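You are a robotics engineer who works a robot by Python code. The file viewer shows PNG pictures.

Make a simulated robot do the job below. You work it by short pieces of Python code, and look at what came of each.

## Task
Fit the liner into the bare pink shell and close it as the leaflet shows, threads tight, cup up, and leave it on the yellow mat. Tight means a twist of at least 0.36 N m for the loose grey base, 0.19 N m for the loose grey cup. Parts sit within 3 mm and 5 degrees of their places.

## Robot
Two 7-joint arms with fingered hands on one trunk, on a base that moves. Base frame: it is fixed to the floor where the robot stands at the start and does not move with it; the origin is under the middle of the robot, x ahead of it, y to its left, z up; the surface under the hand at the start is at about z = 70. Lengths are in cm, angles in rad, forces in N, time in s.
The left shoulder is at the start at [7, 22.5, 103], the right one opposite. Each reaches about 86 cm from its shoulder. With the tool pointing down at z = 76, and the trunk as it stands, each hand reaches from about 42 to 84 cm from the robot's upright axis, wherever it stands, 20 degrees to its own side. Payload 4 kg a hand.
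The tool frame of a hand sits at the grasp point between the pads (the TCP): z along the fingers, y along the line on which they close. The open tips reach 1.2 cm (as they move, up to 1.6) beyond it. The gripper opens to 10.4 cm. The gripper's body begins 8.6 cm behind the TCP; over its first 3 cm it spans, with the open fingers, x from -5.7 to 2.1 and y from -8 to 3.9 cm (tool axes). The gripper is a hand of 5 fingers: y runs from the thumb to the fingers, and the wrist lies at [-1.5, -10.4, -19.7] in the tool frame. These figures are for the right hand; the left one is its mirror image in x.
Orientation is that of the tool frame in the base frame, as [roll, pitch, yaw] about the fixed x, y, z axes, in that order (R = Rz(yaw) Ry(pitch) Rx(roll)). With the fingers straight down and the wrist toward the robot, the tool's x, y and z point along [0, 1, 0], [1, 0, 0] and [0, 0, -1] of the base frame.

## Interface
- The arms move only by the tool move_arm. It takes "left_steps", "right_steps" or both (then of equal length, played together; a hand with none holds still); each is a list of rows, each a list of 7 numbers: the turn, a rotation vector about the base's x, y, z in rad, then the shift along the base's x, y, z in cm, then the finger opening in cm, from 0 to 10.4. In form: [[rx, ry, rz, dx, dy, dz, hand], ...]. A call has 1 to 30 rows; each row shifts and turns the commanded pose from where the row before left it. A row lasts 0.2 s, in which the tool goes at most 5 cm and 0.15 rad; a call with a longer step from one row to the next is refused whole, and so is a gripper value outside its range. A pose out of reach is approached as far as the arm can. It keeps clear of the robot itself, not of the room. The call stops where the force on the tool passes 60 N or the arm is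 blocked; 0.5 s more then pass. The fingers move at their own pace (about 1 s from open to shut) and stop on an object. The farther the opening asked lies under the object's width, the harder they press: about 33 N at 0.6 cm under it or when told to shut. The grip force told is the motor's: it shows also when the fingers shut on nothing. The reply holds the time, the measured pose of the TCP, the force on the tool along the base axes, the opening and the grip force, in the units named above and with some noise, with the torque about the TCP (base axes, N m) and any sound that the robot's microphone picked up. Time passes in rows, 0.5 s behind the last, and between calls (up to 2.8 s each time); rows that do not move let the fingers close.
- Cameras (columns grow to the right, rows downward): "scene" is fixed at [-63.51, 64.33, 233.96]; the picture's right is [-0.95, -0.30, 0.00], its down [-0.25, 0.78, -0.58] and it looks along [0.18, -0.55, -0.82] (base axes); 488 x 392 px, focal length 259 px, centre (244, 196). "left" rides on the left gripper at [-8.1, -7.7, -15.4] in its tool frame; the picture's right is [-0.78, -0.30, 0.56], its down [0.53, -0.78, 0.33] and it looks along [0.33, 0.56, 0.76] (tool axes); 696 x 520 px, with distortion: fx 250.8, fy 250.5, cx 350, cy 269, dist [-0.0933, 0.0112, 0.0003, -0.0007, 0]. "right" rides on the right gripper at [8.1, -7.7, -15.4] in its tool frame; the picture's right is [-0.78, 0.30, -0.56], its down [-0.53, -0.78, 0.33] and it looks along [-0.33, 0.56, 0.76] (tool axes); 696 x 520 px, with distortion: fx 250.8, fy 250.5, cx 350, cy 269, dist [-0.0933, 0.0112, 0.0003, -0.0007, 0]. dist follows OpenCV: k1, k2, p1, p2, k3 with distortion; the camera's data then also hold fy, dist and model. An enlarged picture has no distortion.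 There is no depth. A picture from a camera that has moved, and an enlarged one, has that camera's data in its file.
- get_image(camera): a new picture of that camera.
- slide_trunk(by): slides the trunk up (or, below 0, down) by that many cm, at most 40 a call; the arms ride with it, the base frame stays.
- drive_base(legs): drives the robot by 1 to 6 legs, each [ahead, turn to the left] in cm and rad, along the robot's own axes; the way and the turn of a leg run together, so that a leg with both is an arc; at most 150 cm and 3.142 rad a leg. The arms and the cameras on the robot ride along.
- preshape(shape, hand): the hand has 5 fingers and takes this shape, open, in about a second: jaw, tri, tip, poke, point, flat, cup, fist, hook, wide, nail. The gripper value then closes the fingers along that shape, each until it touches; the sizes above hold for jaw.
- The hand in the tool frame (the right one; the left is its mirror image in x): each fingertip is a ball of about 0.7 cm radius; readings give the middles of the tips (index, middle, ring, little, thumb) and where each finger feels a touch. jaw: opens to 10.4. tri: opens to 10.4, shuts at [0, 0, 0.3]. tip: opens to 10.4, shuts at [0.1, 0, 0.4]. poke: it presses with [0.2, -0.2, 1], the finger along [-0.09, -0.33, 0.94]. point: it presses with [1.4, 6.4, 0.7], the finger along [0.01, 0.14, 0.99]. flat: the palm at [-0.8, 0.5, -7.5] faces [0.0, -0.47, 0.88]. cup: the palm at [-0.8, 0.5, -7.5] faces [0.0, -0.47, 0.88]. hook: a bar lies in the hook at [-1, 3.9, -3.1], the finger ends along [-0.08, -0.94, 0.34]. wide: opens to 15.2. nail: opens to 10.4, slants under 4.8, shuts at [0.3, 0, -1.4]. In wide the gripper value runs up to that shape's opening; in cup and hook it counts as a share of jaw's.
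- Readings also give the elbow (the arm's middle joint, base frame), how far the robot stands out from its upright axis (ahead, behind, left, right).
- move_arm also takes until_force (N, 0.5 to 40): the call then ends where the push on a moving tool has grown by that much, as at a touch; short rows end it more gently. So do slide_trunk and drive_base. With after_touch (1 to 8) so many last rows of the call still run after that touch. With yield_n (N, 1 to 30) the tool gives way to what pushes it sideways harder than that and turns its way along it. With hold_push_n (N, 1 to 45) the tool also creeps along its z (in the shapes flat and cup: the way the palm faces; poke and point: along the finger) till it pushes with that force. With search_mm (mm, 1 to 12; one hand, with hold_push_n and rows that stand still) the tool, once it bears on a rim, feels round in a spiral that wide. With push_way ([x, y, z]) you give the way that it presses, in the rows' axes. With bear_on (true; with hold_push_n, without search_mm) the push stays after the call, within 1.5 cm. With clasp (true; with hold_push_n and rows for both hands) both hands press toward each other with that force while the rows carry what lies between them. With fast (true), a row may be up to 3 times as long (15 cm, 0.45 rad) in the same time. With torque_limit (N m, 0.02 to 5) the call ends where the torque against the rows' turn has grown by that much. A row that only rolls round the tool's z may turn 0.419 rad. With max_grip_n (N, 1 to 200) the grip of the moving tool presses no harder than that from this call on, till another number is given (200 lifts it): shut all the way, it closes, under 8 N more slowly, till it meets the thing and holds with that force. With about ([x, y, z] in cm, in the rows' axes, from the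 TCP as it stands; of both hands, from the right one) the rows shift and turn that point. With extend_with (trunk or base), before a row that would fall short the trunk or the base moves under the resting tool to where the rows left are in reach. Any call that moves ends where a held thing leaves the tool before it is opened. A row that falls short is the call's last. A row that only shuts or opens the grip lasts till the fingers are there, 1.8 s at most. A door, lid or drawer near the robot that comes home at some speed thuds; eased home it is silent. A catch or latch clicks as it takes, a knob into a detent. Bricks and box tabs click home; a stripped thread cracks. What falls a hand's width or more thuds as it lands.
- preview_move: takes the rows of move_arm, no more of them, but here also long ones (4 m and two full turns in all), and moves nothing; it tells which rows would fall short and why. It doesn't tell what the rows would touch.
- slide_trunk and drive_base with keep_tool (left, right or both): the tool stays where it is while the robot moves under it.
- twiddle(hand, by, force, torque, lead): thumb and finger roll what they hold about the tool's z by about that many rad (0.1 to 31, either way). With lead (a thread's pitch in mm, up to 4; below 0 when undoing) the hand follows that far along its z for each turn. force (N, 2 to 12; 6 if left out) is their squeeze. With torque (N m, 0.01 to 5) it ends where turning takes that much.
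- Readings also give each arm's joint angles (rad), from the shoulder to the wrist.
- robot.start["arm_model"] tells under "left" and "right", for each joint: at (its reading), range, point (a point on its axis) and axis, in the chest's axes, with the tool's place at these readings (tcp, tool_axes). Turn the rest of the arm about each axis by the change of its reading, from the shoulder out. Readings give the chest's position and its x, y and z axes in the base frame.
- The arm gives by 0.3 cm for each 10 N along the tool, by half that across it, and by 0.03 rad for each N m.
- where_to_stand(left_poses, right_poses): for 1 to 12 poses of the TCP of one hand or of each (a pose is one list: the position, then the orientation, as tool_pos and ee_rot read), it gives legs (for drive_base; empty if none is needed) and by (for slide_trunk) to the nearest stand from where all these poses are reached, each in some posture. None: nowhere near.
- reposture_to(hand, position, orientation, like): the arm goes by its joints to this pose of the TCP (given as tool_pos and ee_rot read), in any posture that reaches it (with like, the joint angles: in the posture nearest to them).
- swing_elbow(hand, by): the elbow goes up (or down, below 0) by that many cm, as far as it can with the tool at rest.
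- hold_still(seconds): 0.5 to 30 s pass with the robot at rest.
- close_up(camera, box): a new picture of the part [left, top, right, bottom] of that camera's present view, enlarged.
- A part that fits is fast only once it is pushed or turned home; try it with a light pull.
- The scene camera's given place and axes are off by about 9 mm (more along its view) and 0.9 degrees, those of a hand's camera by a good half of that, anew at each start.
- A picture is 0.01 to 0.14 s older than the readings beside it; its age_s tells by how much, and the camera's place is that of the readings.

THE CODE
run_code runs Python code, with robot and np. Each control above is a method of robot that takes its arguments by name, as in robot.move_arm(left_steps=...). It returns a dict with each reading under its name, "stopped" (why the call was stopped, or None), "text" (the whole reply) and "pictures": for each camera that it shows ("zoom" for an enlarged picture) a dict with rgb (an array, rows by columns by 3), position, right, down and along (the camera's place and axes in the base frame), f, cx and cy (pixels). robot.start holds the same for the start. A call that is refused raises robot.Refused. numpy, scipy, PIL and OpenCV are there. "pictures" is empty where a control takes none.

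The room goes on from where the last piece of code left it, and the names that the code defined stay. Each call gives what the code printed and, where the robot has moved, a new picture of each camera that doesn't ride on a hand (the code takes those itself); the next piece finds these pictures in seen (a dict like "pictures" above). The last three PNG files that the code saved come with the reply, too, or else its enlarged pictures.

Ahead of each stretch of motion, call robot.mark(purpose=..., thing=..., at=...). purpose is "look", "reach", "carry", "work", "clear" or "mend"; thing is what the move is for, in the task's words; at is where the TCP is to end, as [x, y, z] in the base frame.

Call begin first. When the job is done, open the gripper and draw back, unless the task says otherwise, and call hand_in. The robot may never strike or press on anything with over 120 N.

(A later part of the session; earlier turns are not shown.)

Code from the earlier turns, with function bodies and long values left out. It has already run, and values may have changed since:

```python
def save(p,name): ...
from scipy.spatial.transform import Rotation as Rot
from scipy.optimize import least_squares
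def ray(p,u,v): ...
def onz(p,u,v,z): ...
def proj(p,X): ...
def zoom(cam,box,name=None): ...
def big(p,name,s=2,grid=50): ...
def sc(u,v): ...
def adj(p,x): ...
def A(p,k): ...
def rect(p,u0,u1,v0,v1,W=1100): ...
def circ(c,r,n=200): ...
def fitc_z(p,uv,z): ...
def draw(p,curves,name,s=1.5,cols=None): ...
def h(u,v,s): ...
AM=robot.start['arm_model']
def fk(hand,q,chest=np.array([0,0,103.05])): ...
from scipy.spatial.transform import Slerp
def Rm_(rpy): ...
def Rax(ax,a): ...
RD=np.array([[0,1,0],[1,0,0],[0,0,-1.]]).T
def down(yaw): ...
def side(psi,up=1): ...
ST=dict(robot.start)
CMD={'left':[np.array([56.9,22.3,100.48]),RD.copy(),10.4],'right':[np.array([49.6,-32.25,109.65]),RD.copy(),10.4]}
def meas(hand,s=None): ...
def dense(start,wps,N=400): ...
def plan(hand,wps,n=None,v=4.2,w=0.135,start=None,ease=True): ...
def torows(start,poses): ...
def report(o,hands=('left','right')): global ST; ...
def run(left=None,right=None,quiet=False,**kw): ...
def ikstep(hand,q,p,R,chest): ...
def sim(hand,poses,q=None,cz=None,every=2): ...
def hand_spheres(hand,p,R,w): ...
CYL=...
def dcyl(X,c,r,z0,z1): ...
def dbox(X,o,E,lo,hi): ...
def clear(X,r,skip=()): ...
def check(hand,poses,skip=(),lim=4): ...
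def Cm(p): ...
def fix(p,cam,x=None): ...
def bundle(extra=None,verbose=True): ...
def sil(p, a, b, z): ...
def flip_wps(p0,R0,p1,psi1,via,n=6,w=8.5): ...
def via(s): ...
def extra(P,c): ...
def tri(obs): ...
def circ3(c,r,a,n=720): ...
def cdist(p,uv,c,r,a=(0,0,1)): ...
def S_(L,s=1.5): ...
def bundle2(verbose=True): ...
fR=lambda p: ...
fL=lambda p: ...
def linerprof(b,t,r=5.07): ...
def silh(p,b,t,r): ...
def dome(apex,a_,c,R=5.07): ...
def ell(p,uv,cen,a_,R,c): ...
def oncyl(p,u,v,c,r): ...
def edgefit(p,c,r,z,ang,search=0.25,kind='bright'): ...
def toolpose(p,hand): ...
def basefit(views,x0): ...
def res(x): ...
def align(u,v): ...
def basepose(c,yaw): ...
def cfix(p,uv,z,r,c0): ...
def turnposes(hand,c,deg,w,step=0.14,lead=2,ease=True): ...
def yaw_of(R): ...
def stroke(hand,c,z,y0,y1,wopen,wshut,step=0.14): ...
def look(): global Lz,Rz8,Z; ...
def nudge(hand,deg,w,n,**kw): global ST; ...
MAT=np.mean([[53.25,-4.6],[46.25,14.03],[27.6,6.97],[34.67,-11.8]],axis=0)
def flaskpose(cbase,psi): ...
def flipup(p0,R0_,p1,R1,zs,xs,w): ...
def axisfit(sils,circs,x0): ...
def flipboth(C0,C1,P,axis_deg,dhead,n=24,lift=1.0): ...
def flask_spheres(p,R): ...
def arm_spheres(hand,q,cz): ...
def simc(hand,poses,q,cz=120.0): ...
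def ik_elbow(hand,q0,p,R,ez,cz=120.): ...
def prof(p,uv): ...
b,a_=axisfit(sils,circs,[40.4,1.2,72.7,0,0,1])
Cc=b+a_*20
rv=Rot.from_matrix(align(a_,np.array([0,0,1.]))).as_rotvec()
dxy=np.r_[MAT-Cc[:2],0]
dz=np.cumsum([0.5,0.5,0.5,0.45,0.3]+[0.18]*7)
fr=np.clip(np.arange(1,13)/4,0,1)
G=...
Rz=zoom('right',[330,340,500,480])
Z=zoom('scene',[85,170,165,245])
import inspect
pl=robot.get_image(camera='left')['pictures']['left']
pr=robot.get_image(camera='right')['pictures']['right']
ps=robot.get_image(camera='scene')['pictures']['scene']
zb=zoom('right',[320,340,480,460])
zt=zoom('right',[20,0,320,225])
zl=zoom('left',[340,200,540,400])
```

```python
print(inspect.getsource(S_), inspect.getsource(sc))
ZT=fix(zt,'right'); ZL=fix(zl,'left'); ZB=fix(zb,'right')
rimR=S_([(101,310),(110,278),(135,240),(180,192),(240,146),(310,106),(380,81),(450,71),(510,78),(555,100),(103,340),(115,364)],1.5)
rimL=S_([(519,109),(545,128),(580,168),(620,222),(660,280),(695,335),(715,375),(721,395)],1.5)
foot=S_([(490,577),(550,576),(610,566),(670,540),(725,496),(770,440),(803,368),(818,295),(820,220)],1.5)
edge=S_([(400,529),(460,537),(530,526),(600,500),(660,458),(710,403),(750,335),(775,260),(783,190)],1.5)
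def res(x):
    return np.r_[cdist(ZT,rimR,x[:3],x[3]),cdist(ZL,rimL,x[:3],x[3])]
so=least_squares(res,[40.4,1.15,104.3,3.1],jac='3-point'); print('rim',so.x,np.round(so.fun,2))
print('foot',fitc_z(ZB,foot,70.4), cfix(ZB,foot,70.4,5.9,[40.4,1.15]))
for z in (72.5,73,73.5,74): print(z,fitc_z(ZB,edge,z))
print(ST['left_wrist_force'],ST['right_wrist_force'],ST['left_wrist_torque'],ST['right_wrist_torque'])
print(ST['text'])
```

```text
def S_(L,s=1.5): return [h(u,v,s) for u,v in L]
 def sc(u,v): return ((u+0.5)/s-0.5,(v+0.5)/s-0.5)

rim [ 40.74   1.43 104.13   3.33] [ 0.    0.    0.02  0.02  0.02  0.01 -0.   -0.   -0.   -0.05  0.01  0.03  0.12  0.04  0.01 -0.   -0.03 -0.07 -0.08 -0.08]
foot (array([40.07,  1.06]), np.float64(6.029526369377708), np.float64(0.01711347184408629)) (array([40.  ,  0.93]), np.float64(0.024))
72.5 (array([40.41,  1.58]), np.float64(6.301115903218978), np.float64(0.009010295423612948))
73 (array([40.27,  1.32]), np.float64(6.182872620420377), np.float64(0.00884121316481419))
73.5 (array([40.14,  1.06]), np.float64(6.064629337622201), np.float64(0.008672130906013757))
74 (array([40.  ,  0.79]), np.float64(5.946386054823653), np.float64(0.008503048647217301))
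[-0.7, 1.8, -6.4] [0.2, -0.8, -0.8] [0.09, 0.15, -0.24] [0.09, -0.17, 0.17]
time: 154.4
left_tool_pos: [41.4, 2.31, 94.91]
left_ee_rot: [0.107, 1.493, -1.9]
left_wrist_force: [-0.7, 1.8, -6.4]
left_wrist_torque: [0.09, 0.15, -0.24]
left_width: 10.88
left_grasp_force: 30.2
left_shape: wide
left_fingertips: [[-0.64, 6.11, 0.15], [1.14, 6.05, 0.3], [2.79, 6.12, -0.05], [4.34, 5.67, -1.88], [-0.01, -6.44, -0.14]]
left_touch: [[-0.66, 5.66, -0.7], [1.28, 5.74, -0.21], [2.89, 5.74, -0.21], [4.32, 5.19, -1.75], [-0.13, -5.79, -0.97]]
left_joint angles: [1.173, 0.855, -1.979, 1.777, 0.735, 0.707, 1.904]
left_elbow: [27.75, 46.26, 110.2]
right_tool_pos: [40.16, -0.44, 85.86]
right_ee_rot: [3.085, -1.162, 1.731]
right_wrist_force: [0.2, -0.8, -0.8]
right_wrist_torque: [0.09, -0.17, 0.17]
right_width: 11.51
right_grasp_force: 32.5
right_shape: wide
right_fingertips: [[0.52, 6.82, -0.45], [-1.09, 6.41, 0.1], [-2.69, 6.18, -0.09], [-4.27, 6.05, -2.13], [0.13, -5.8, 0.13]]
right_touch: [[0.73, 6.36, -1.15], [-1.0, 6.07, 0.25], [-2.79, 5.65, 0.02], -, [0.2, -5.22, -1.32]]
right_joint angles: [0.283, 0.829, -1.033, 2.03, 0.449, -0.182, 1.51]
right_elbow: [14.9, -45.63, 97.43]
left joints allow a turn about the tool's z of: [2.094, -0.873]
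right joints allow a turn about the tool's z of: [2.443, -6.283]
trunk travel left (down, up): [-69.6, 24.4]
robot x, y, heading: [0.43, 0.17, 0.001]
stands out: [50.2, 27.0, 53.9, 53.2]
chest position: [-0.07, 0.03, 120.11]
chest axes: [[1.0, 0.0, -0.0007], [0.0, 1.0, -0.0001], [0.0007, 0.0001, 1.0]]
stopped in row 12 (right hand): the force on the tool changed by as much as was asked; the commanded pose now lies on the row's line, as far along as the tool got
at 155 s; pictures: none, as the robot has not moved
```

```python
zs=zoom('right',[560,100,660,175]); big(zs,'zs.png',1.5)
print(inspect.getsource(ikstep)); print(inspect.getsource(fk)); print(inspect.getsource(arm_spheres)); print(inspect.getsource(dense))
print(AM['right']['range'])
q=np.array(ST['right_joint angles']); t,Rt,P,Ax=fk('right',q,np.array([0,0,120.1])); print(P, np.linalg.norm(P[3]-P[1]),np.linalg.norm(P[5]-P[3]))
for el in (0.0,0.2,0.3,0.4,0.5,0.6):
    q2=q.copy(); q2[3]=el; P=fk('right',q2,np.array([0,0,120.1]))[2]; print(el,np.linalg.norm(P[5]-P[1]))
for cz in (103,106,108,110):
    for yaw in (0,12):
        print(cz,yaw,[round(float(np.linalg.norm(np.array([81.1,-21.7,74.5])+Rz(yaw)@Rax([0,1,0],-tl)@RD@np.array([-1.5,-10.4,-19.7])-np.array([7,-22.5,cz]))),1) for tl in (0,4,6,8,10,12)])
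```

```text
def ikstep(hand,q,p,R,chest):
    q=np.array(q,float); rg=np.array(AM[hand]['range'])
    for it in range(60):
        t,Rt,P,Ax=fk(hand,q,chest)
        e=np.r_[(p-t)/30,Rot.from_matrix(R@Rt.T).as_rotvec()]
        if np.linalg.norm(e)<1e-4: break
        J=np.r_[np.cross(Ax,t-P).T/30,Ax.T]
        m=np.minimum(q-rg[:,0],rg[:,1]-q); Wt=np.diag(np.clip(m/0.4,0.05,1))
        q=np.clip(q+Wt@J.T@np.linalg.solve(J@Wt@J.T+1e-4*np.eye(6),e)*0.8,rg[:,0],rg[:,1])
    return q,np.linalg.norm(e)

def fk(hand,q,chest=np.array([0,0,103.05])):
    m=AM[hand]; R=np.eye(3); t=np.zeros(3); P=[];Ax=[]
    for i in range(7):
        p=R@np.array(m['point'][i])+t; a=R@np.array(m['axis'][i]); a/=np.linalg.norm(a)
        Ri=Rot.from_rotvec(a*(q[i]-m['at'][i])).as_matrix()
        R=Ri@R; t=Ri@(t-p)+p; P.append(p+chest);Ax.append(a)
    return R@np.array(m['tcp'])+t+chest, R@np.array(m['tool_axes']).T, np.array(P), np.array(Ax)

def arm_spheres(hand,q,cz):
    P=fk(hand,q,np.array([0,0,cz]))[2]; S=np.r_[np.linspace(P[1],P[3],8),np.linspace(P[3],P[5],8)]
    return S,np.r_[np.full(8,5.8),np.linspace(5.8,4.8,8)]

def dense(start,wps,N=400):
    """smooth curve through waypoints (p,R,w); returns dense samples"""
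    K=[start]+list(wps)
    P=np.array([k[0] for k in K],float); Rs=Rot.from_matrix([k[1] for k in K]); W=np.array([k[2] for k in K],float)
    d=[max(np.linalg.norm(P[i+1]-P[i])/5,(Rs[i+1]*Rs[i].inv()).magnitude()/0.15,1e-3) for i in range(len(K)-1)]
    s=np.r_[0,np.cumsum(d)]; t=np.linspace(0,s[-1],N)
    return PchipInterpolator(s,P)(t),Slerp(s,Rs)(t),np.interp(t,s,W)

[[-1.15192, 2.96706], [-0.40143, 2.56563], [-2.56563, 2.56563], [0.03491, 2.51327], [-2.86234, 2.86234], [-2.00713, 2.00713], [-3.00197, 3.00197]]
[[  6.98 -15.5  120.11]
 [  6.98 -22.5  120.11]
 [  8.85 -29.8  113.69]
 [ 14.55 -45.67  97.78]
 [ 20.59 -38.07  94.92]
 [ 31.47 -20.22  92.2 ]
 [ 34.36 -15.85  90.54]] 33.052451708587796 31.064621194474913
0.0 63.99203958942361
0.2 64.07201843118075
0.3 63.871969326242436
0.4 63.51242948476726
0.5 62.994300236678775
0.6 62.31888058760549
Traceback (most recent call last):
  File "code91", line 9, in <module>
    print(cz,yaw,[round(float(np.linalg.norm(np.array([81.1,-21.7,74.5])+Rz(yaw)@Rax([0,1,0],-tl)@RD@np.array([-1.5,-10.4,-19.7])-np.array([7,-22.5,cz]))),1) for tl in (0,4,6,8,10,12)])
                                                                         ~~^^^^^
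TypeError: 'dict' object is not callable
at 155 s; pictures: zs.png
```

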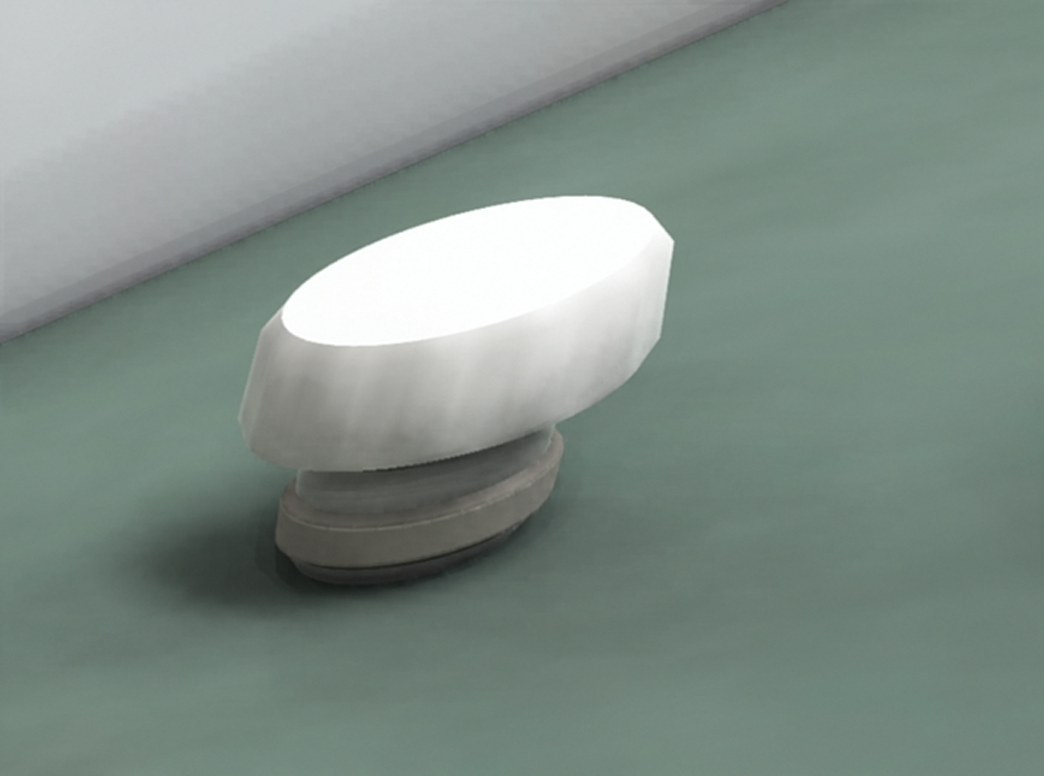

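```python
print(type(Rz),type(Rax),type(align),type(h),type(yaw_of), RD)
RZ_pic=Rz
def Rz(deg): return Rot.from_euler('z',deg,degrees=True).as_matrix()
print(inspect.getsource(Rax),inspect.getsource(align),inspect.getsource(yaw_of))
for cz in (100,103,106,108,110):
    for yaw in (0,12):
        print(cz,yaw,[round(float(np.linalg.norm(np.array([81.1,-21.7,74.5])+Rz(yaw)@Rax([0,1,0],-tl)@RD@np.array([-1.5,-10.4,-19.7])-np.array([7,-22.5,cz]))),1) for tl in (0,4,6,8,10,12)])
ZS=fix(zs,'right')
top=S_([(283,318),(300,338),(350,346),(420,340),(500,320),(570,293),(630,259),(656,222),(630,200),(570,196),(500,205),(420,226),(350,257),(300,290)],1.5)
for z in (75.0,75.35,75.7): print(z,fitc_z(ZS,top,z))
print(ZS['position'])
```

```text
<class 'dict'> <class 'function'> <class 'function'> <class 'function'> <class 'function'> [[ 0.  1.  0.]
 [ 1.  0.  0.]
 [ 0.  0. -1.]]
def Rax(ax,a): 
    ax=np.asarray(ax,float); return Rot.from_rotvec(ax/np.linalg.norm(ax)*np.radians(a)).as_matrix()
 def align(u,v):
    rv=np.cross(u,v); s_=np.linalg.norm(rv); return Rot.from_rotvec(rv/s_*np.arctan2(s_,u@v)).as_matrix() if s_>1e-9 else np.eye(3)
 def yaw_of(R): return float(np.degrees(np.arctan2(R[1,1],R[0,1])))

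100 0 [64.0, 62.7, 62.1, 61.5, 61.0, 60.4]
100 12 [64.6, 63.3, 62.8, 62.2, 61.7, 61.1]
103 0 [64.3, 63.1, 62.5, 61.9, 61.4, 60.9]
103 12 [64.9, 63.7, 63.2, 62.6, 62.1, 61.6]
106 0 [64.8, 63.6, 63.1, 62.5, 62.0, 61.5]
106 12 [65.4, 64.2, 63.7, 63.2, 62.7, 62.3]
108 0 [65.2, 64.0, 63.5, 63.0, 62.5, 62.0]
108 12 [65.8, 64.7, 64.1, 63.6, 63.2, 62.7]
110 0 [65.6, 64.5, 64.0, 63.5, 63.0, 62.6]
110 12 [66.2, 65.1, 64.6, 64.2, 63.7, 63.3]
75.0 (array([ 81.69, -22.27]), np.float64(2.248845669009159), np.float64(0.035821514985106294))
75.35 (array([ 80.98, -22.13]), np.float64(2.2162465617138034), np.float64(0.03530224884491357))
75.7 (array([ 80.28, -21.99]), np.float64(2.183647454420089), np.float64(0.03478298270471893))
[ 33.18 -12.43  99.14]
at 155 s; pictures: none, as the robot has not moved
```

```python
foot_c=np.array([40.1,1.06,70.3]); ax=np.array([40.68,1.40,104.13])-foot_c; ax/=np.linalg.norm(ax)
Rc=align(ax,np.array([0,0,1.])); rv=Rot.from_matrix(Rc).as_rotvec(); print(np.degrees(rv))
P={}
for hd in('left','right'):
    p,R,w=CMD[hd]; L=[]
    for u in (0.4,0.8,1,1,1):
        Ru=Rot.from_rotvec(rv*u).as_matrix(); L.append((foot_c+Ru@(p-foot_c)+np.array([0,0,-0.35*u]),Ru@R,w))
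    P[hd]=L
robot.mark(purpose='carry',thing='flask onto the yellow mat',at=[float(x) for x in P['right'][-1][0]])
o=run(left=P['left'],right=P['right'])
```

```text
[ 0.58 -0.98  0.  ]
t 155.8 stopped: None chest [-0.03, 0.03, 120.08]
left pos [41.07  2.17 94.82] err [0.09 0.11 0.23] roterr [-0.18 -0.23  0.04] F [-2.0, 4.3, -1.3] T [0.1, 0.15, -0.3] w 10.88 g 30.5
   q [1.161, 0.857, -1.97, 1.785, 0.731, 0.696, 1.873] elbow [27.92, 46.48, 110.22]
right pos [39.74 -0.56 85.68] err [-0.15  0.04  0.19] roterr [-0.28  0.3  -0.31] F [2.3, -2.0, 3.5] T [0.04, -0.2, 0.23] w 11.51 g 33.6
   q [0.253, 0.826, -1.016, 2.026, 0.429, -0.164, 1.503] elbow [14.13, -45.69, 97.48]
   > left_mean force: [-1.46, 3.79, -1.59]
   > left_touch: [[-0.76, 5.74, -0.7], [1.17, 5.69, -0.05], [2.84, 5.82, -0.21], [4.34, 5.2, -1.68], [-0.11, -5.8, -0.95]]
   > right_mean force: [2.27, -1.69, 3.46]
   > right_touch: [[0.71, 6.37, -1.16], [-1.06, 6.03, 0.22], [-2.63, 5.74, -0.01], -, [0.26, -5.38, -1.39]]
   > left joints allow a turn about the tool's z of: [2.094, -0.873]
   > right joints allow a turn about the tool's z of: [2.443, -6.283]
at 156 s; pictures: scene
```

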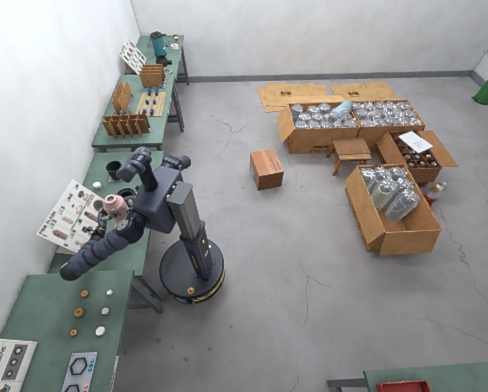

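```python
ql=np.array(ST['left_joint angles']); pl_,Rl_=meas('left')
for cz in np.arange(119,101,-1.):
    ql,e=ikstep('left',ql,pl_,Rl_,np.array([0,0,cz]))
    if int(cz)%3==0 or cz<108: print(cz,ql,fk('left',ql,np.array([0,0,cz]))[2][3],{k:round(float(v),1) for k,v in clear(*arm_spheres('left',ql,cz)).items() if v<10})
STP=np.array([81.05,-21.9]); CYL['stopper'][0]=STP
RS=Rz(5)@Rax([0,1,0],-7)@RD
DT=14.0
def stp_tcp(c,z): return np.r_[c,z]-RS@np.array([-0.1,0,0.3])
pg=stp_tcp(STP,74.35); print(pg)
p,R,w=CMD['right']
ph=pg+np.array([0,0,DT+4.0])
Rm1=Slerp([0,1],Rot.from_matrix([R,RS]))
wps=[(p-R[:,2]*4.5,R,15.2),(p-R[:,2]*9.5+np.array([1.0,0,0.8]),Rm1(0.08).as_matrix(),15.2),(np.array([51,-17.5,93.5]),Rm1(0.42).as_matrix(),13),(np.array([68,-21.5,94]),Rm1(0.85).as_matrix(),10.4),(ph,RS,10.4)]
ps=[(p,R,15.2)]+plan('right',wps,start=[p,R,15.2])
print(len(ps),np.degrees(Rot.from_matrix(RS@R.T).magnitude()))
q=sim('right',ps,every=3); simc('right',ps,np.array(ST['right_joint angles']),120.08)
CYL['flask']=[np.array([40.2,1.1]),6.1,70,100.3]
for i,(p_,R_,w_) in enumerate(ps): print(i,{k:round(float(v),1) for k,v in clear(*hand_spheres('right',p_,R_,w_)).items() if v<5},end='; ')
check('right',[(pg+np.array([0,0,d]),RS,7.5) for d in np.arange(0,19)],skip=('stopper',),lim=6)
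print(robot.preview_move(right_steps=torows(CMD['right'],ps))['text'])
```

```text
117.0 [ 1.22  0.9  -1.96  1.86  0.74  0.65  1.91] [ 27.41  47.15 108.75] {'hightable': 9.4}
114.0 [ 1.28  0.93 -1.96  1.93  0.75  0.6   1.94] [ 27.01  47.94 107.3 ] {'hightable': 8.9}
111.0 [ 1.35  0.97 -1.95  1.99  0.76  0.55  1.98] [ 26.59  48.62 105.82] {'hightable': 8.2}
108.0 [ 1.42  1.   -1.94  2.05  0.77  0.51  2.03] [ 26.16  49.18 104.33] {'hightable': 7.5}
107.0 [ 1.44  1.   -1.94  2.06  0.77  0.5   2.05] [ 26.02  49.35 103.83] {'hightable': 7.3}
106.0 [ 1.47  1.01 -1.94  2.08  0.77  0.48  2.07] [ 25.88  49.5  103.34] {'hightable': 7.1}
105.0 [ 1.49  1.02 -1.93  2.09  0.78  0.47  2.09] [ 25.74  49.65 102.84] {'hightable': 6.9}
104.0 [ 1.52  1.03 -1.93  2.11  0.78  0.46  2.11] [ 25.6   49.78 102.35] {'hightable': 6.6}
103.0 [ 1.55  1.03 -1.93  2.12  0.78  0.45  2.13] [ 25.46  49.89 101.86] {'hightable': 6.4}
102.0 [ 1.57  1.04 -1.93  2.13  0.78  0.44  2.16] [ 25.33  50.   101.38] {'hightable': 6.2}
[ 81.   -21.8   74.65]
16 67.32701179040036
0 tcp [39.89 -0.6  85.49] q [ 0.27  0.83 -1.03  2.01  0.43 -0.14  1.5 ] elb [ 14.19 -45.58  97.55] wr [ 31.29 -20.39  91.37] e 0.000
3 tcp [41.4  -8.69 89.65] q [ 0.48  1.13 -1.15  2.12  0.57 -0.08  1.56] elb [ 14.91 -51.59 106.55] wr [ 32.56 -27.9   96.95] e 0.000
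6 tcp [ 49.37 -16.7   93.3 ] q [ 1.28  1.24 -1.71  2.06  1.05 -0.27  1.21] elb [ 18.9  -53.09 116.29] wr [ 39.36 -32.05 106.14] e 0.000
9 tcp [ 60.77 -20.53  93.91] q [ 1.48  1.01 -1.74  1.75  1.13 -0.56  1.  ] elb [ 26.13 -49.36 117.98] wr [ 49.47 -30.24 110.61] e 0.000
12 tcp [ 72.8  -21.67  93.76] q [ 1.53  0.66 -1.77  1.24  1.2  -0.66  0.77] elb [ 34.14 -41.27 118.64] wr [ 60.57 -26.4  111.88] e 0.000
15 tcp [ 81.   -21.8   92.65] q [ 1.47  0.33 -1.72  0.62  1.42 -0.64  0.34] elb [ 38.63 -31.31 116.48] wr [ 68.41 -24.41 110.95] e 0.000
right end q [ 1.47  0.33 -1.72  0.62  1.42 -0.64  0.34] elbow [ 38.63 -31.31 116.48] e 0.000 arm clearance {}
0 {'flask': 1.0}; 1 {'flask': 1.3}; 2 {'flask': 2.9}; 3 {}; 4 {}; 5 {}; 6 {}; 7 {}; 8 {}; 9 {}; 10 {}; 11 {}; 12 {}; 13 {}; 14 {}; 15 {}; right 19 rows; clearance {'table': (3.1, 0), 'leaflet': (2.5, 0)}
every row is in reach
right fingertips at the last pose, as now bent (base frame): [[87.5, -20.5, 93.7], [87.3, -22.3, 93.2], [87.2, -24.0, 93.4], [86.8, -25.6, 95.4], [75.1, -22.1, 91.6]]
at 156 s; pictures: scene
```

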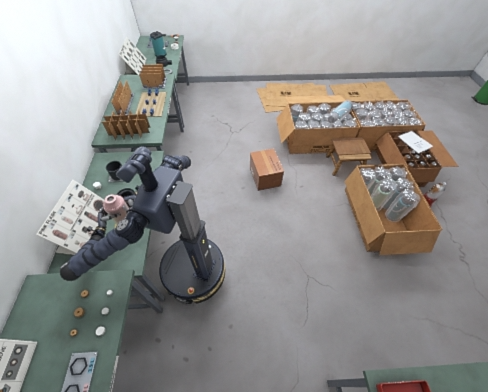

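```python
DT=14.5; ph=pg+np.array([0,0,DT+4.0]); wps[-1]=(ph,RS,10.4)
robot.mark(purpose='clear',thing='flask',at=[float(x) for x in p])
o=run(right=[(p,R,15.2)])
print(ST['left_wrist_force'],ST['left_wrist_torque'],ST['left_width'],ST['left_grasp_force'])
if not o['stopped'] and ST['right_width']>14.5:
    robot.mark(purpose='reach',thing='white stopper',at=[float(x) for x in pg])
    o=run(right=plan('right',wps))
    report(o,['left'])
    pr=robot.get_image(camera='right')['pictures']['right']; big(pr,'r.png',1.5)
    pl=robot.get_image(camera='left')['pictures']['left']; big(pl,'l.png',1.5)
```

```text
t 158.1 stopped: None chest [-0.03, 0.0, 120.07]
right pos [39.81 -0.72 85.66] err [-0.08 -0.12  0.17] roterr [-0.31  0.13  0.12] F [-1.1, 0.1, 0.5] T [0.02, -0.02, -0.01] w 15.14 g 0.0
   q [0.262, 0.833, -1.025, 2.026, 0.435, -0.157, 1.501] elbow [14.21, -45.63, 97.41]
   > left_mean force: [-0.54, 0.35, -0.23]
   > left_touch: [[-0.71, 5.67, -0.61], [1.06, 5.74, -0.12], [2.76, 5.81, -0.17], [4.31, 5.18, -1.63], [-0.09, -5.79, -1.01]]
   > right_mean force: [-0.07, -0.29, -0.6]
   > right joints allow a turn about the tool's z of: [2.443, -6.283]
[0.4, 0.0, 0.1] [0.11, 0.27, -0.01] 10.86 30.3
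t 162.1 stopped: None chest [0.0, -0.02, 119.68]
right pos [ 80.92 -21.92  92.95] err [-0.08 -0.12 -0.2 ] roterr [-0.09 -0.38 -1.09] F [0.7, 0.4, 0.6] T [-0.01, 0.01, 0.04] w 9.86 g 0.1
   q [1.412, 0.351, -1.51, 0.668, 1.204, -0.716, 0.384] elbow [38.27, -32.0, 114.84]
   > left_touch: [[-0.7, 5.7, -0.56], [1.09, 5.69, -0.06], [2.77, 5.85, -0.08], [4.14, 5.12, -1.68], [-0.13, -5.73, -0.98]]
   > right joints allow a turn about the tool's z of: [0.873, -0.175]
t 162.1 stopped: None chest [0.0, -0.02, 119.68]
left pos [41.01  2.12 94.82] err [0.03 0.06 0.23] roterr [-0.07 -0.52  0.39] F [0.6, 0.0, -0.3] T [0.19, 0.2, 0.01] w 10.86 g 30.2
   q [1.161, 0.86, -1.965, 1.792, 0.737, 0.689, 1.868] elbow [27.63, 46.19, 109.95]
   > left_touch: [[-0.7, 5.7, -0.56], [1.09, 5.69, -0.06], [2.77, 5.85, -0.08], [4.14, 5.12, -1.68], [-0.13, -5.73, -0.98]]
   > right joints allow a turn about the tool's z of: [0.873, -0.175]
at 162 s; pictures: scene, r.png, l.png
```

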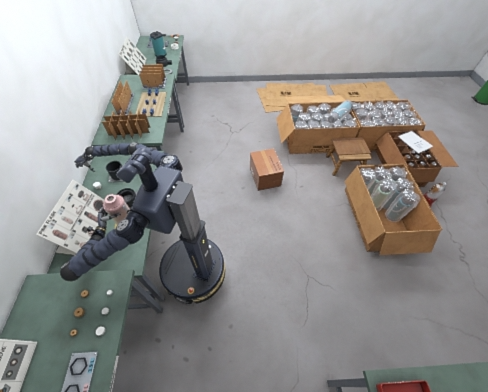

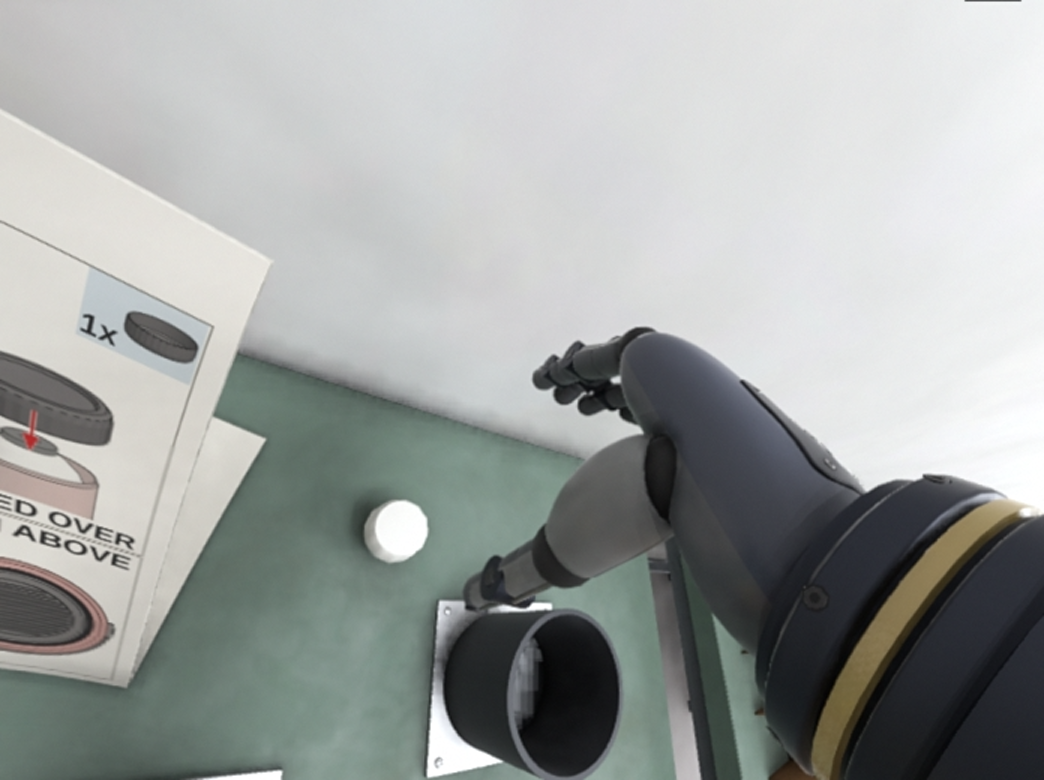

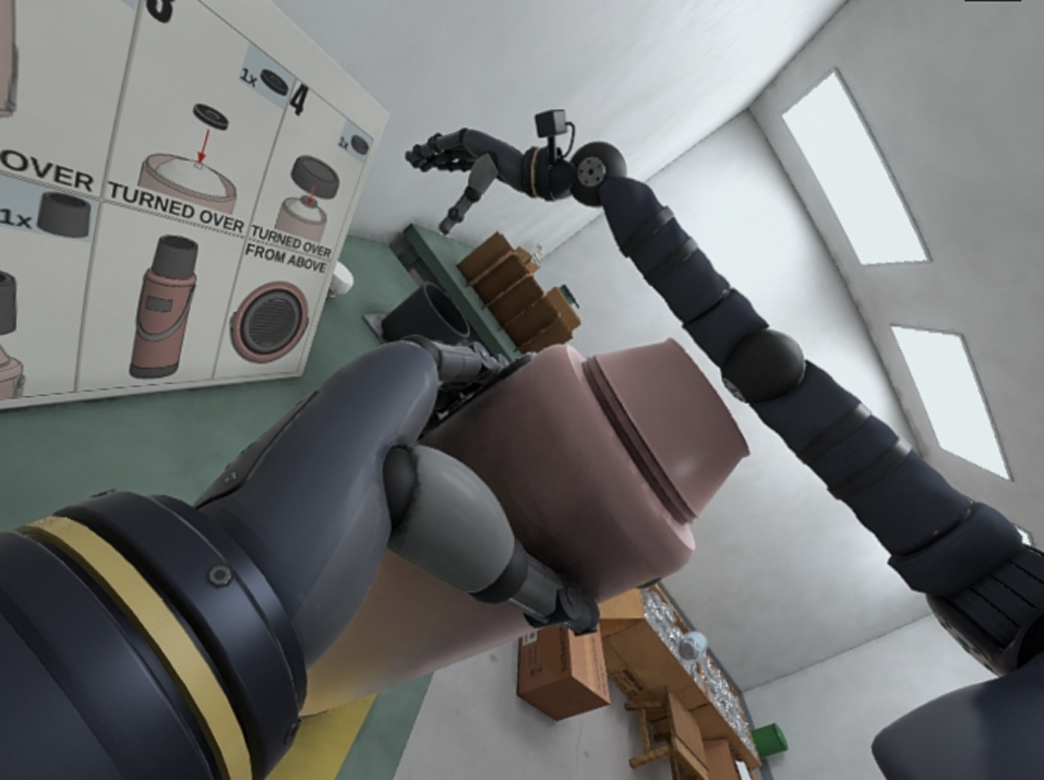

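```python
zs2=zoom('right',[215,320,315,395]); big(zs2,'zs.png',1.5)
PR=fix(pr,'right'); print(PR['position'])
for nm,X,uv in (('TR',[79.4,-8.8,96.5],(270,262)),('BR',[64.5,-11.4,70.5],(128,687))):
    o_,d_=ray(PR,*h(*uv,1.5)); v=np.array(X)-o_; print(nm,o_+d_*(v@d_), np.linalg.norm(v-d_*(v@d_)))
print(np.array(PR['position'])+np.array([0,0,-18.5]))
```

```text
[ 70.73 -14.62 107.3 ]
TR [79.41 -9.01 96.4 ] 0.22874988613307837
BR [ 64.71 -11.77  70.44] 0.4328322623943318
[ 70.73 -14.62  88.8 ]
at 162 s; pictures: zs.png
```

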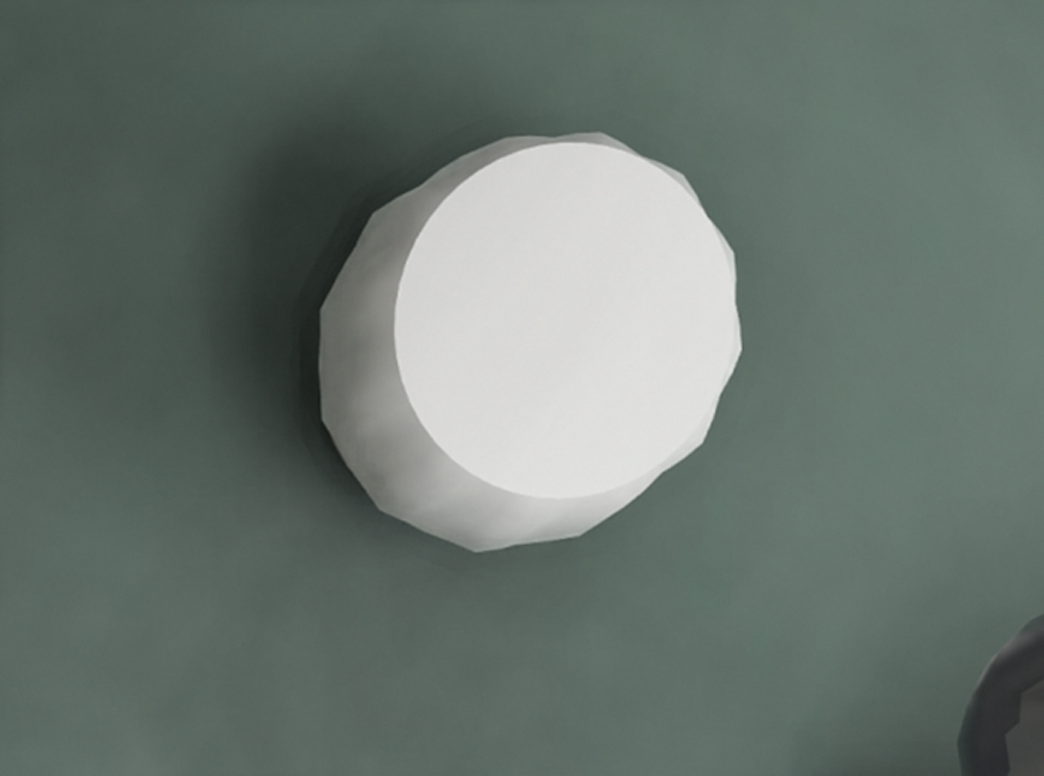

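```python
ZS2=fix(zs2,'right')
top2=S_([(395,330),(402,270),(428,213),(475,168),(530,145),(580,142),(640,157),(700,205),(730,265),(735,320),(715,400),(670,460),(610,491),(550,498),(490,482),(437,443),(406,392)],1.5)
so=least_squares(lambda x: np.r_[cdist(ZS,top,x[:3],x[3]),cdist(ZS2,top2,x[:3],x[3])],[81,-21.9,75.35,2.2],jac='3-point'); print(so.x,np.round(so.fun,2))
print(fitc_z(ZS2,top2,75.35))
robot.mark(purpose='reach',thing='white stopper',at=[float(x) for x in pg])
o=robot.preshape(shape='tri',hand='right'); report(o,['right']); print(ST['right_fingertips'])
o=robot.slide_trunk(by=-14.3,keep_tool='left'); report(o)
pr=robot.get_image(camera='right')['pictures']['right']; big(pr,'r.png',1.5)
pl=robot.get_image(camera='left')['pictures']['left']; big(pl,'l.png',1.5)
```

```text
[ 81.41 -22.08  75.14   2.26] [-0.14 -0.08 -0.04 -0.02 -0.02 -0.01  0.05  0.12  0.09  0.04  0.01 -0.02 -0.09 -0.13  0.04  0.07  0.1   0.09  0.06  0.02 -0.01 -0.02 -0.03 -0.06 -0.05 -0.02
 -0.03 -0.03 -0.02  0.01  0.03]
(array([ 81.35, -21.97]), np.float64(2.2521490900251107), np.float64(0.01841122958119421))
t 163.0 stopped: None chest [-0.01, -0.02, 119.68]
right pos [ 80.9  -21.87  92.95] err [-0.1  -0.07 -0.2 ] roterr [-0.14 -0.44 -1.03] F [-0.3, 0.2, -0.1] T [0.0, 0.02, 0.03] w 9.51 g 0.1
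   q [1.412, 0.351, -1.511, 0.67, 1.203, -0.716, 0.386] elbow [38.27, -32.0, 114.84]
   > left_touch: [[-0.66, 5.65, -0.69], [1.12, 5.74, -0.07], [2.69, 5.77, -0.16], [4.16, 5.18, -1.7], [-0.09, -5.71, -1.02]]
[[0.85, 5.78, 0.27], [-0.94, 5.89, 0.37], [-2.56, -0.63, -4.99], [-3.6, -0.86, -5.54], [0.03, -5.84, 0.08]]
t 166.2 stopped: None chest [-0.05, -0.12, 105.66]
left pos [40.96  2.09 94.83] err [-0.02  0.03  0.24] roterr [-0.07 -0.52  0.39] F [-0.2, 1.1, -2.4] T [0.19, 0.14, 0.03] w 10.85 g 29.9
   q [1.477, 1.016, -1.934, 2.093, 0.792, 0.471, 2.053] elbow [25.57, 49.74, 103.07]
right pos [ 80.97 -21.84  78.84] err [ -0.03  -0.04 -14.31] roterr [-0.13 -0.55 -1.03] F [-0.1, 0.3, 0.3] T [0.0, -0.03, -0.01] w 9.51 g 0.1
   q [1.424, 0.351, -1.552, 0.668, 1.232, -0.703, 0.393] elbow [38.43, -32.0, 101.3]
   > left_touch: [[-0.66, 5.68, -0.62], [1.05, 5.71, -0.02], [2.65, 5.81, -0.08], [4.18, 5.19, -1.68], [-0.12, -5.75, -0.98]]
at 168 s; pictures: scene, r.png, l.png
```

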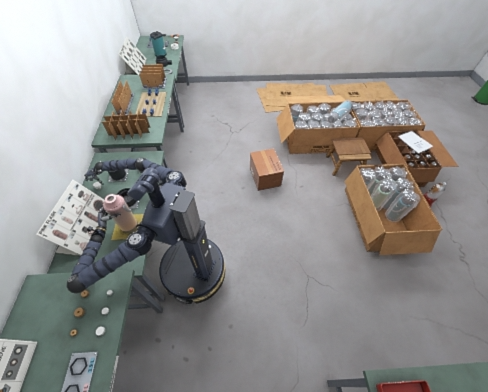

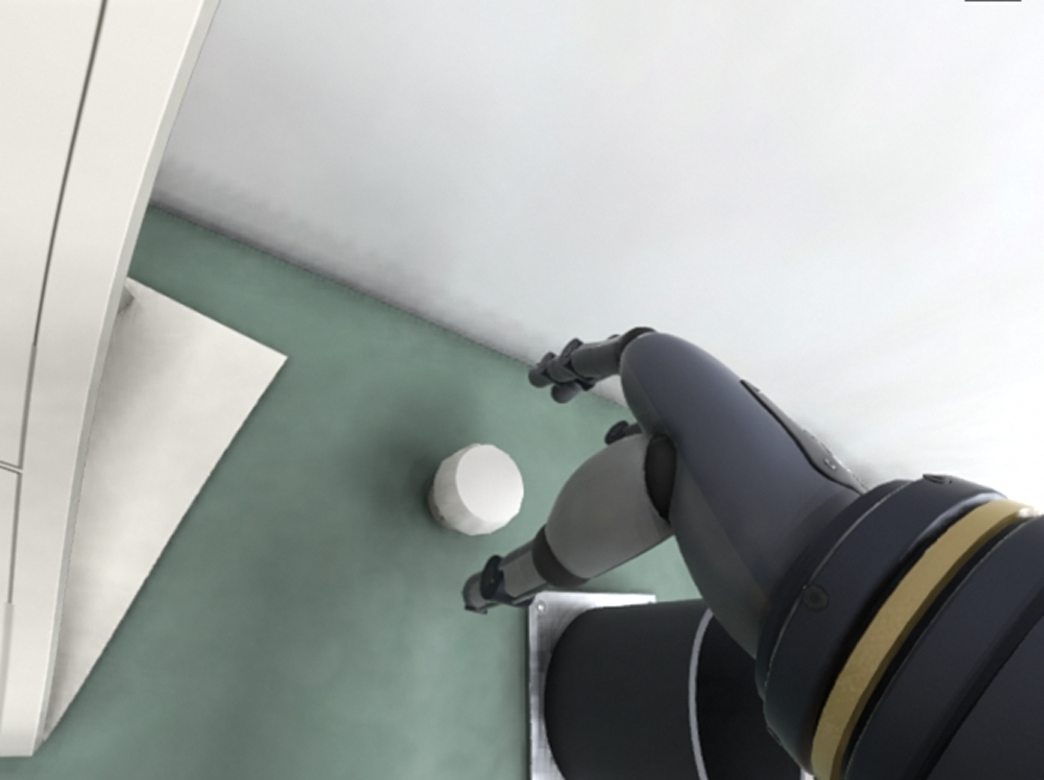

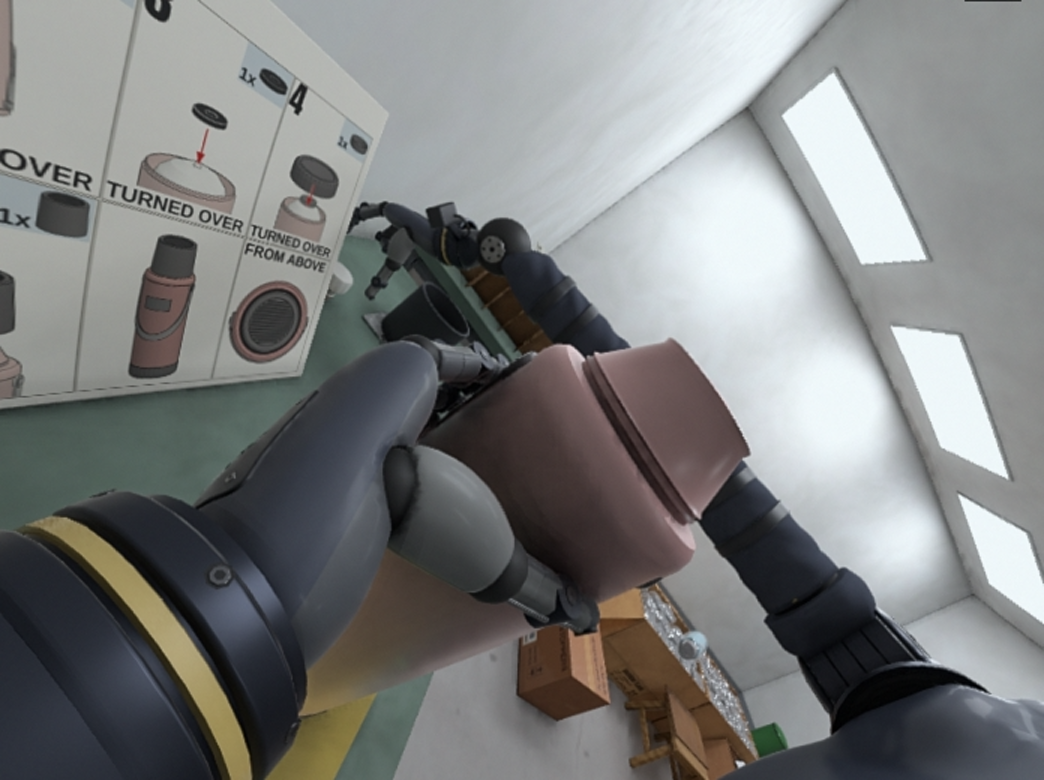

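```python
zs3=zoom('right',[265,285,375,367]); big(zs3,'zs.png',1.5)
zl3=zoom('left',[195,155,275,215]); big(zl3,'zl.png',1.5)
```

```text
at 171 s; pictures: zs.png, zl.png
```

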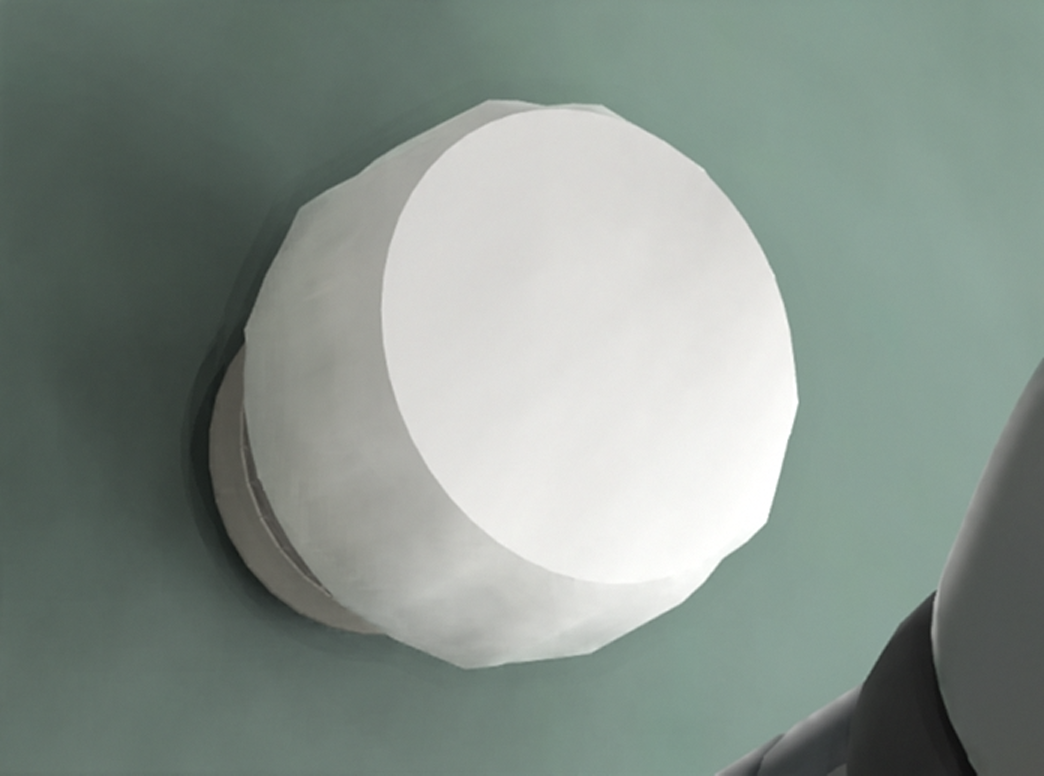

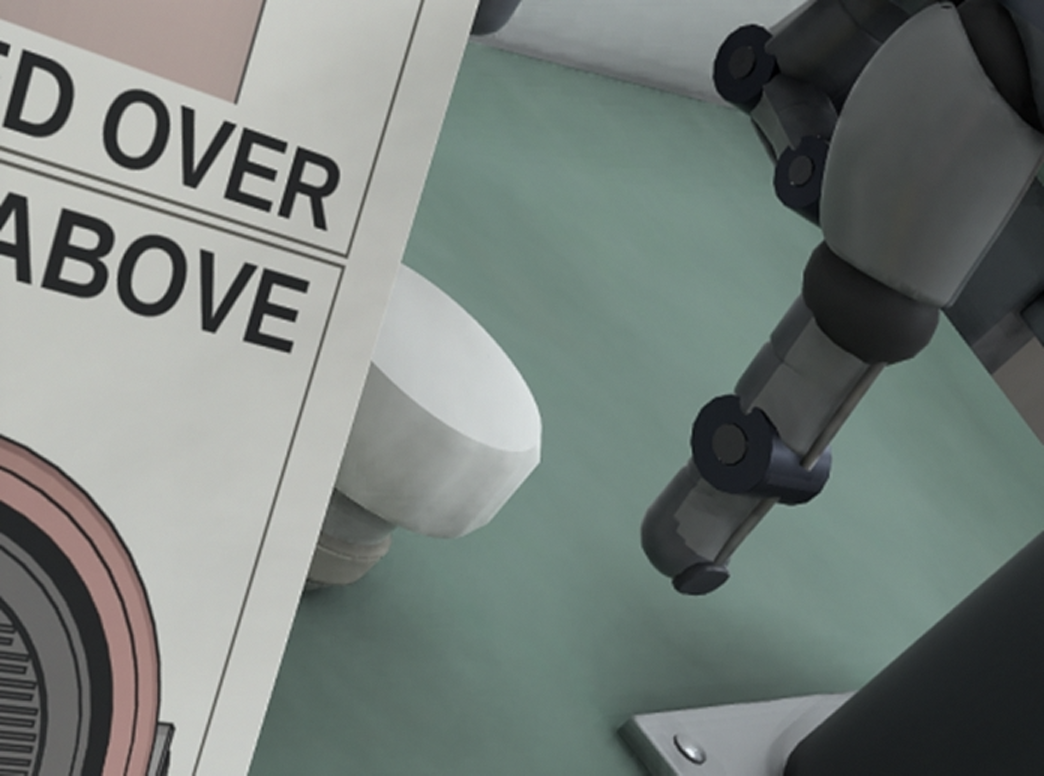

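```python
CMD['right'][0]=CMD['right'][0]+np.array([0,0,-14.3])
ZS3=fix(zs3,'right'); ZL3=fix(zl3,'left')
top3=S_([(382,310),(390,235),(425,168),(480,124),(550,108),(620,117),(700,168),(770,275),(795,400),(680,573),(620,583),(550,571),(480,529),(428,466),(394,390)],1.5)
topl=S_([(405,266),(450,296),(500,347),(535,400),(538,435),(515,450),(470,438),(420,405),(373,362)],1.5)
so=least_squares(lambda x: np.r_[0.5*np.array(cdist(ZS,top,x[:3],x[3])),cdist(ZS2,top2,x[:3],x[3]),2*np.array(cdist(ZS3,top3,x[:3],x[3])),0.5*np.array(cdist(ZL3,topl,x[:3],x[3]))],[81,-21.9,75.35,2.2],jac='3-point'); print(so.x,np.round(so.fun,2))
for z in(75.1,75.2,75.35): print(z,fitc_z(ZS3,top3,z),fitc_z(ZS2,top2,z))
c=so.x[:2]; zt_=so.x[2]
# head's lower edge and seal
low=S_([(244,330),(245,420),(262,480),(320,585),(385,634),(467,668),(590,654)],1.5)
s2=least_squares(lambda x: cdist(ZS3,low,[c[0],c[1],x[0]],x[1]),[73.2,2.5],jac='3-point'); print('low',s2.x,np.round(s2.fun,2))
draw(ZS,[circ3([*c,zt_],so.x[3],[0,0,1]),circ3([*c,zt_-0.3],2.55,[0,0,1]),circ3([*c,73.2],2.55,[0,0,1]),circ3([*c,71.6],1.95,[0,0,1]),circ3([*c,70.8],1.95,[0,0,1]),circ3([*c,70.1],1.7,[0,0,1])],'d.png')
pg=stp_tcp(c,74.25); print(pg,CMD['right'])
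ps=plan('right',[(pg,RS,7.2)],n=5)
print(robot.preview_move(right_steps=torows(CMD['right'],ps))['text']); sim('right',ps)
```

```text
[ 81.4  -22.05  75.12   2.26] [-0.09 -0.06 -0.03 -0.02 -0.02 -0.01  0.03  0.08  0.07  0.04  0.02  0.   -0.04 -0.07 -0.    0.03  0.07  0.07  0.05  0.02  0.01  0.01  0.01 -0.01 -0.01  0.02
 -0.01 -0.03 -0.03 -0.01 -0.   -0.03  0.02  0.02 -0.   -0.04  0.   -0.03 -0.08  0.02  0.02 -0.    0.02  0.02 -0.01 -0.02 -0.    0.02  0.01  0.01 -0.02 -0.02
 -0.   -0.01 -0.01]
75.1 (array([ 81.4 , -22.05]), np.float64(2.255054091857034), np.float64(0.015032369928108386)) (array([ 81.43, -22.03]), np.float64(2.2697707246890966), np.float64(0.018555285746404408))
75.2 (array([ 81.34, -22.01]), np.float64(2.242365090756933), np.float64(0.014947784037582642)) (array([ 81.4, -22. ]), np.float64(2.262722070825451), np.float64(0.018497663280321718))
75.35 (array([ 81.25, -21.95]), np.float64(2.223331589107626), np.float64(0.014820905201790068)) (array([ 81.35, -21.97]), np.float64(2.2521490900251107), np.float64(0.01841122958119421))
low [73.18  2.67] [ 0.    0.   -0.01  0.02 -0.02 -0.    0.  ]
[ 81.35 -21.95  74.55] [array([ 81.  , -21.8 ,  78.85]), array([[-0.09,  0.99,  0.12],
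       [ 1.  ,  0.09,  0.01],
       [ 0.  ,  0.12, -0.99]]), 10.4]
every row is in reach
right fingertips at the last pose, as now bent (base frame): [[87.0, -20.7, 74.9], [87.2, -22.5, 74.8], [80.0, -24.6, 79.8], [79.9, -25.8, 80.5], [75.4, -22.4, 73.6]]
0 tcp [ 81.05 -21.82  78.34] q [ 1.41  0.33 -1.53  0.62  1.27 -0.7   0.32] elb [ 38.45 -31.34 100.77] wr [ 68.45 -24.43  96.64] e 0.000
2 tcp [ 81.23 -21.9   76.08] q [ 1.38  0.3  -1.52  0.54  1.29 -0.66  0.27] elb [ 38.54 -30.19  99.58] wr [ 68.64 -24.51  94.38] e 0.000
4 tcp [ 81.35 -21.95  74.55] q [ 1.35  0.26 -1.51  0.48  1.32 -0.63  0.22] elb [ 38.61 -29.15  98.77] wr [ 68.76 -24.56  92.85] e 0.000
at 173 s; pictures: scene, d.png
```

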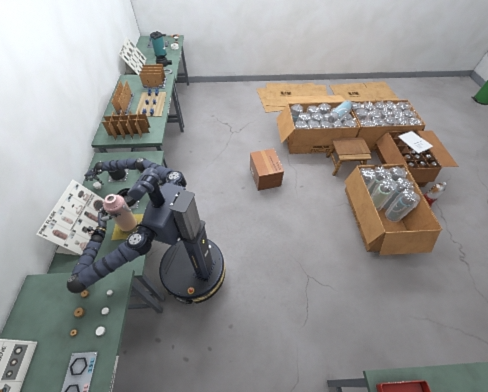

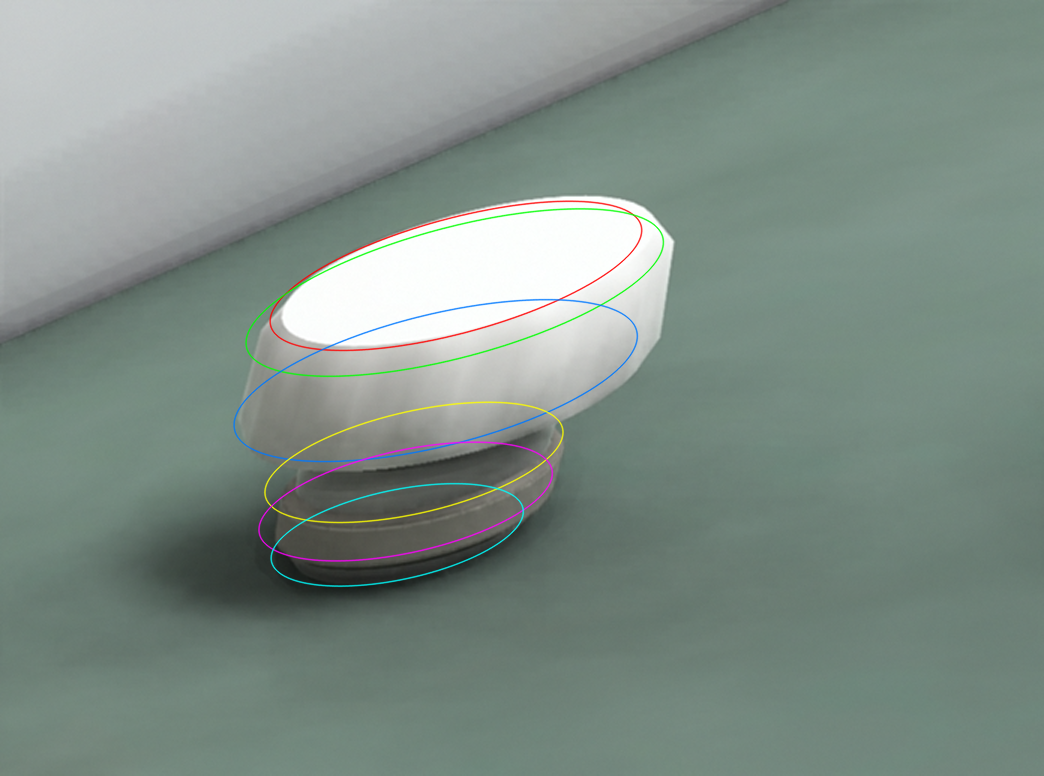

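```python
pg=stp_tcp(c,74.22)
robot.mark(purpose='reach',thing='white stopper',at=[float(x) for x in pg])
ps=plan('right',[(pg,RS,7.2)],n=5)
o=run(right=ps+[(pg,RS,7.2),(pg,RS,4.0),(pg,RS,4.0),(pg,RS,4.0)],max_grip_n=22)
print(ST['right_fingertips'])
zs4=zoom('right',[270,230,440,420]); big(zs4,'zs.png',1.5)
zl4=zoom('left',[195,150,285,217]); big(zl4,'zl.png',1.5)
```

```text
t 176.9 stopped: None chest [-0.05, -0.12, 105.66]
right pos [ 81.3  -22.04  74.28] err [-0.05 -0.09 -0.24] roterr [-0.14 -0.44 -1.03] F [0.3, 0.1, 1.0] T [-0.02, -0.01, 0.01] w 4.2 g 7.7
   q [1.347, 0.276, -1.515, 0.513, 1.26, -0.623, 0.29] elbow [38.55, -29.54, 98.65]
   > left_mean force: [0.03, -0.02, -0.02]
   > left_touch: [[-0.73, 5.69, -0.65], [1.09, 5.62, -0.06], [2.65, 5.81, -0.22], [4.17, 5.16, -1.77], [-0.16, -5.68, -1.0]]
   > right_mean force: [0.05, -0.07, -0.02]
   > right_touch: [[0.73, 2.29, 0.4], [-0.68, 2.34, 0.4], -, -, [-0.01, -2.55, 0.42]]
   > right joints allow a turn about the tool's z of: [0.698, 0.0]
[[0.89, 2.94, 0.39], [-0.87, 2.71, 0.46], [-2.54, -0.62, -6.41], [-3.71, -0.64, -6.97], [0.02, -3.12, 0.33]]
at 177 s; pictures: scene, zs.png, zl.png
```

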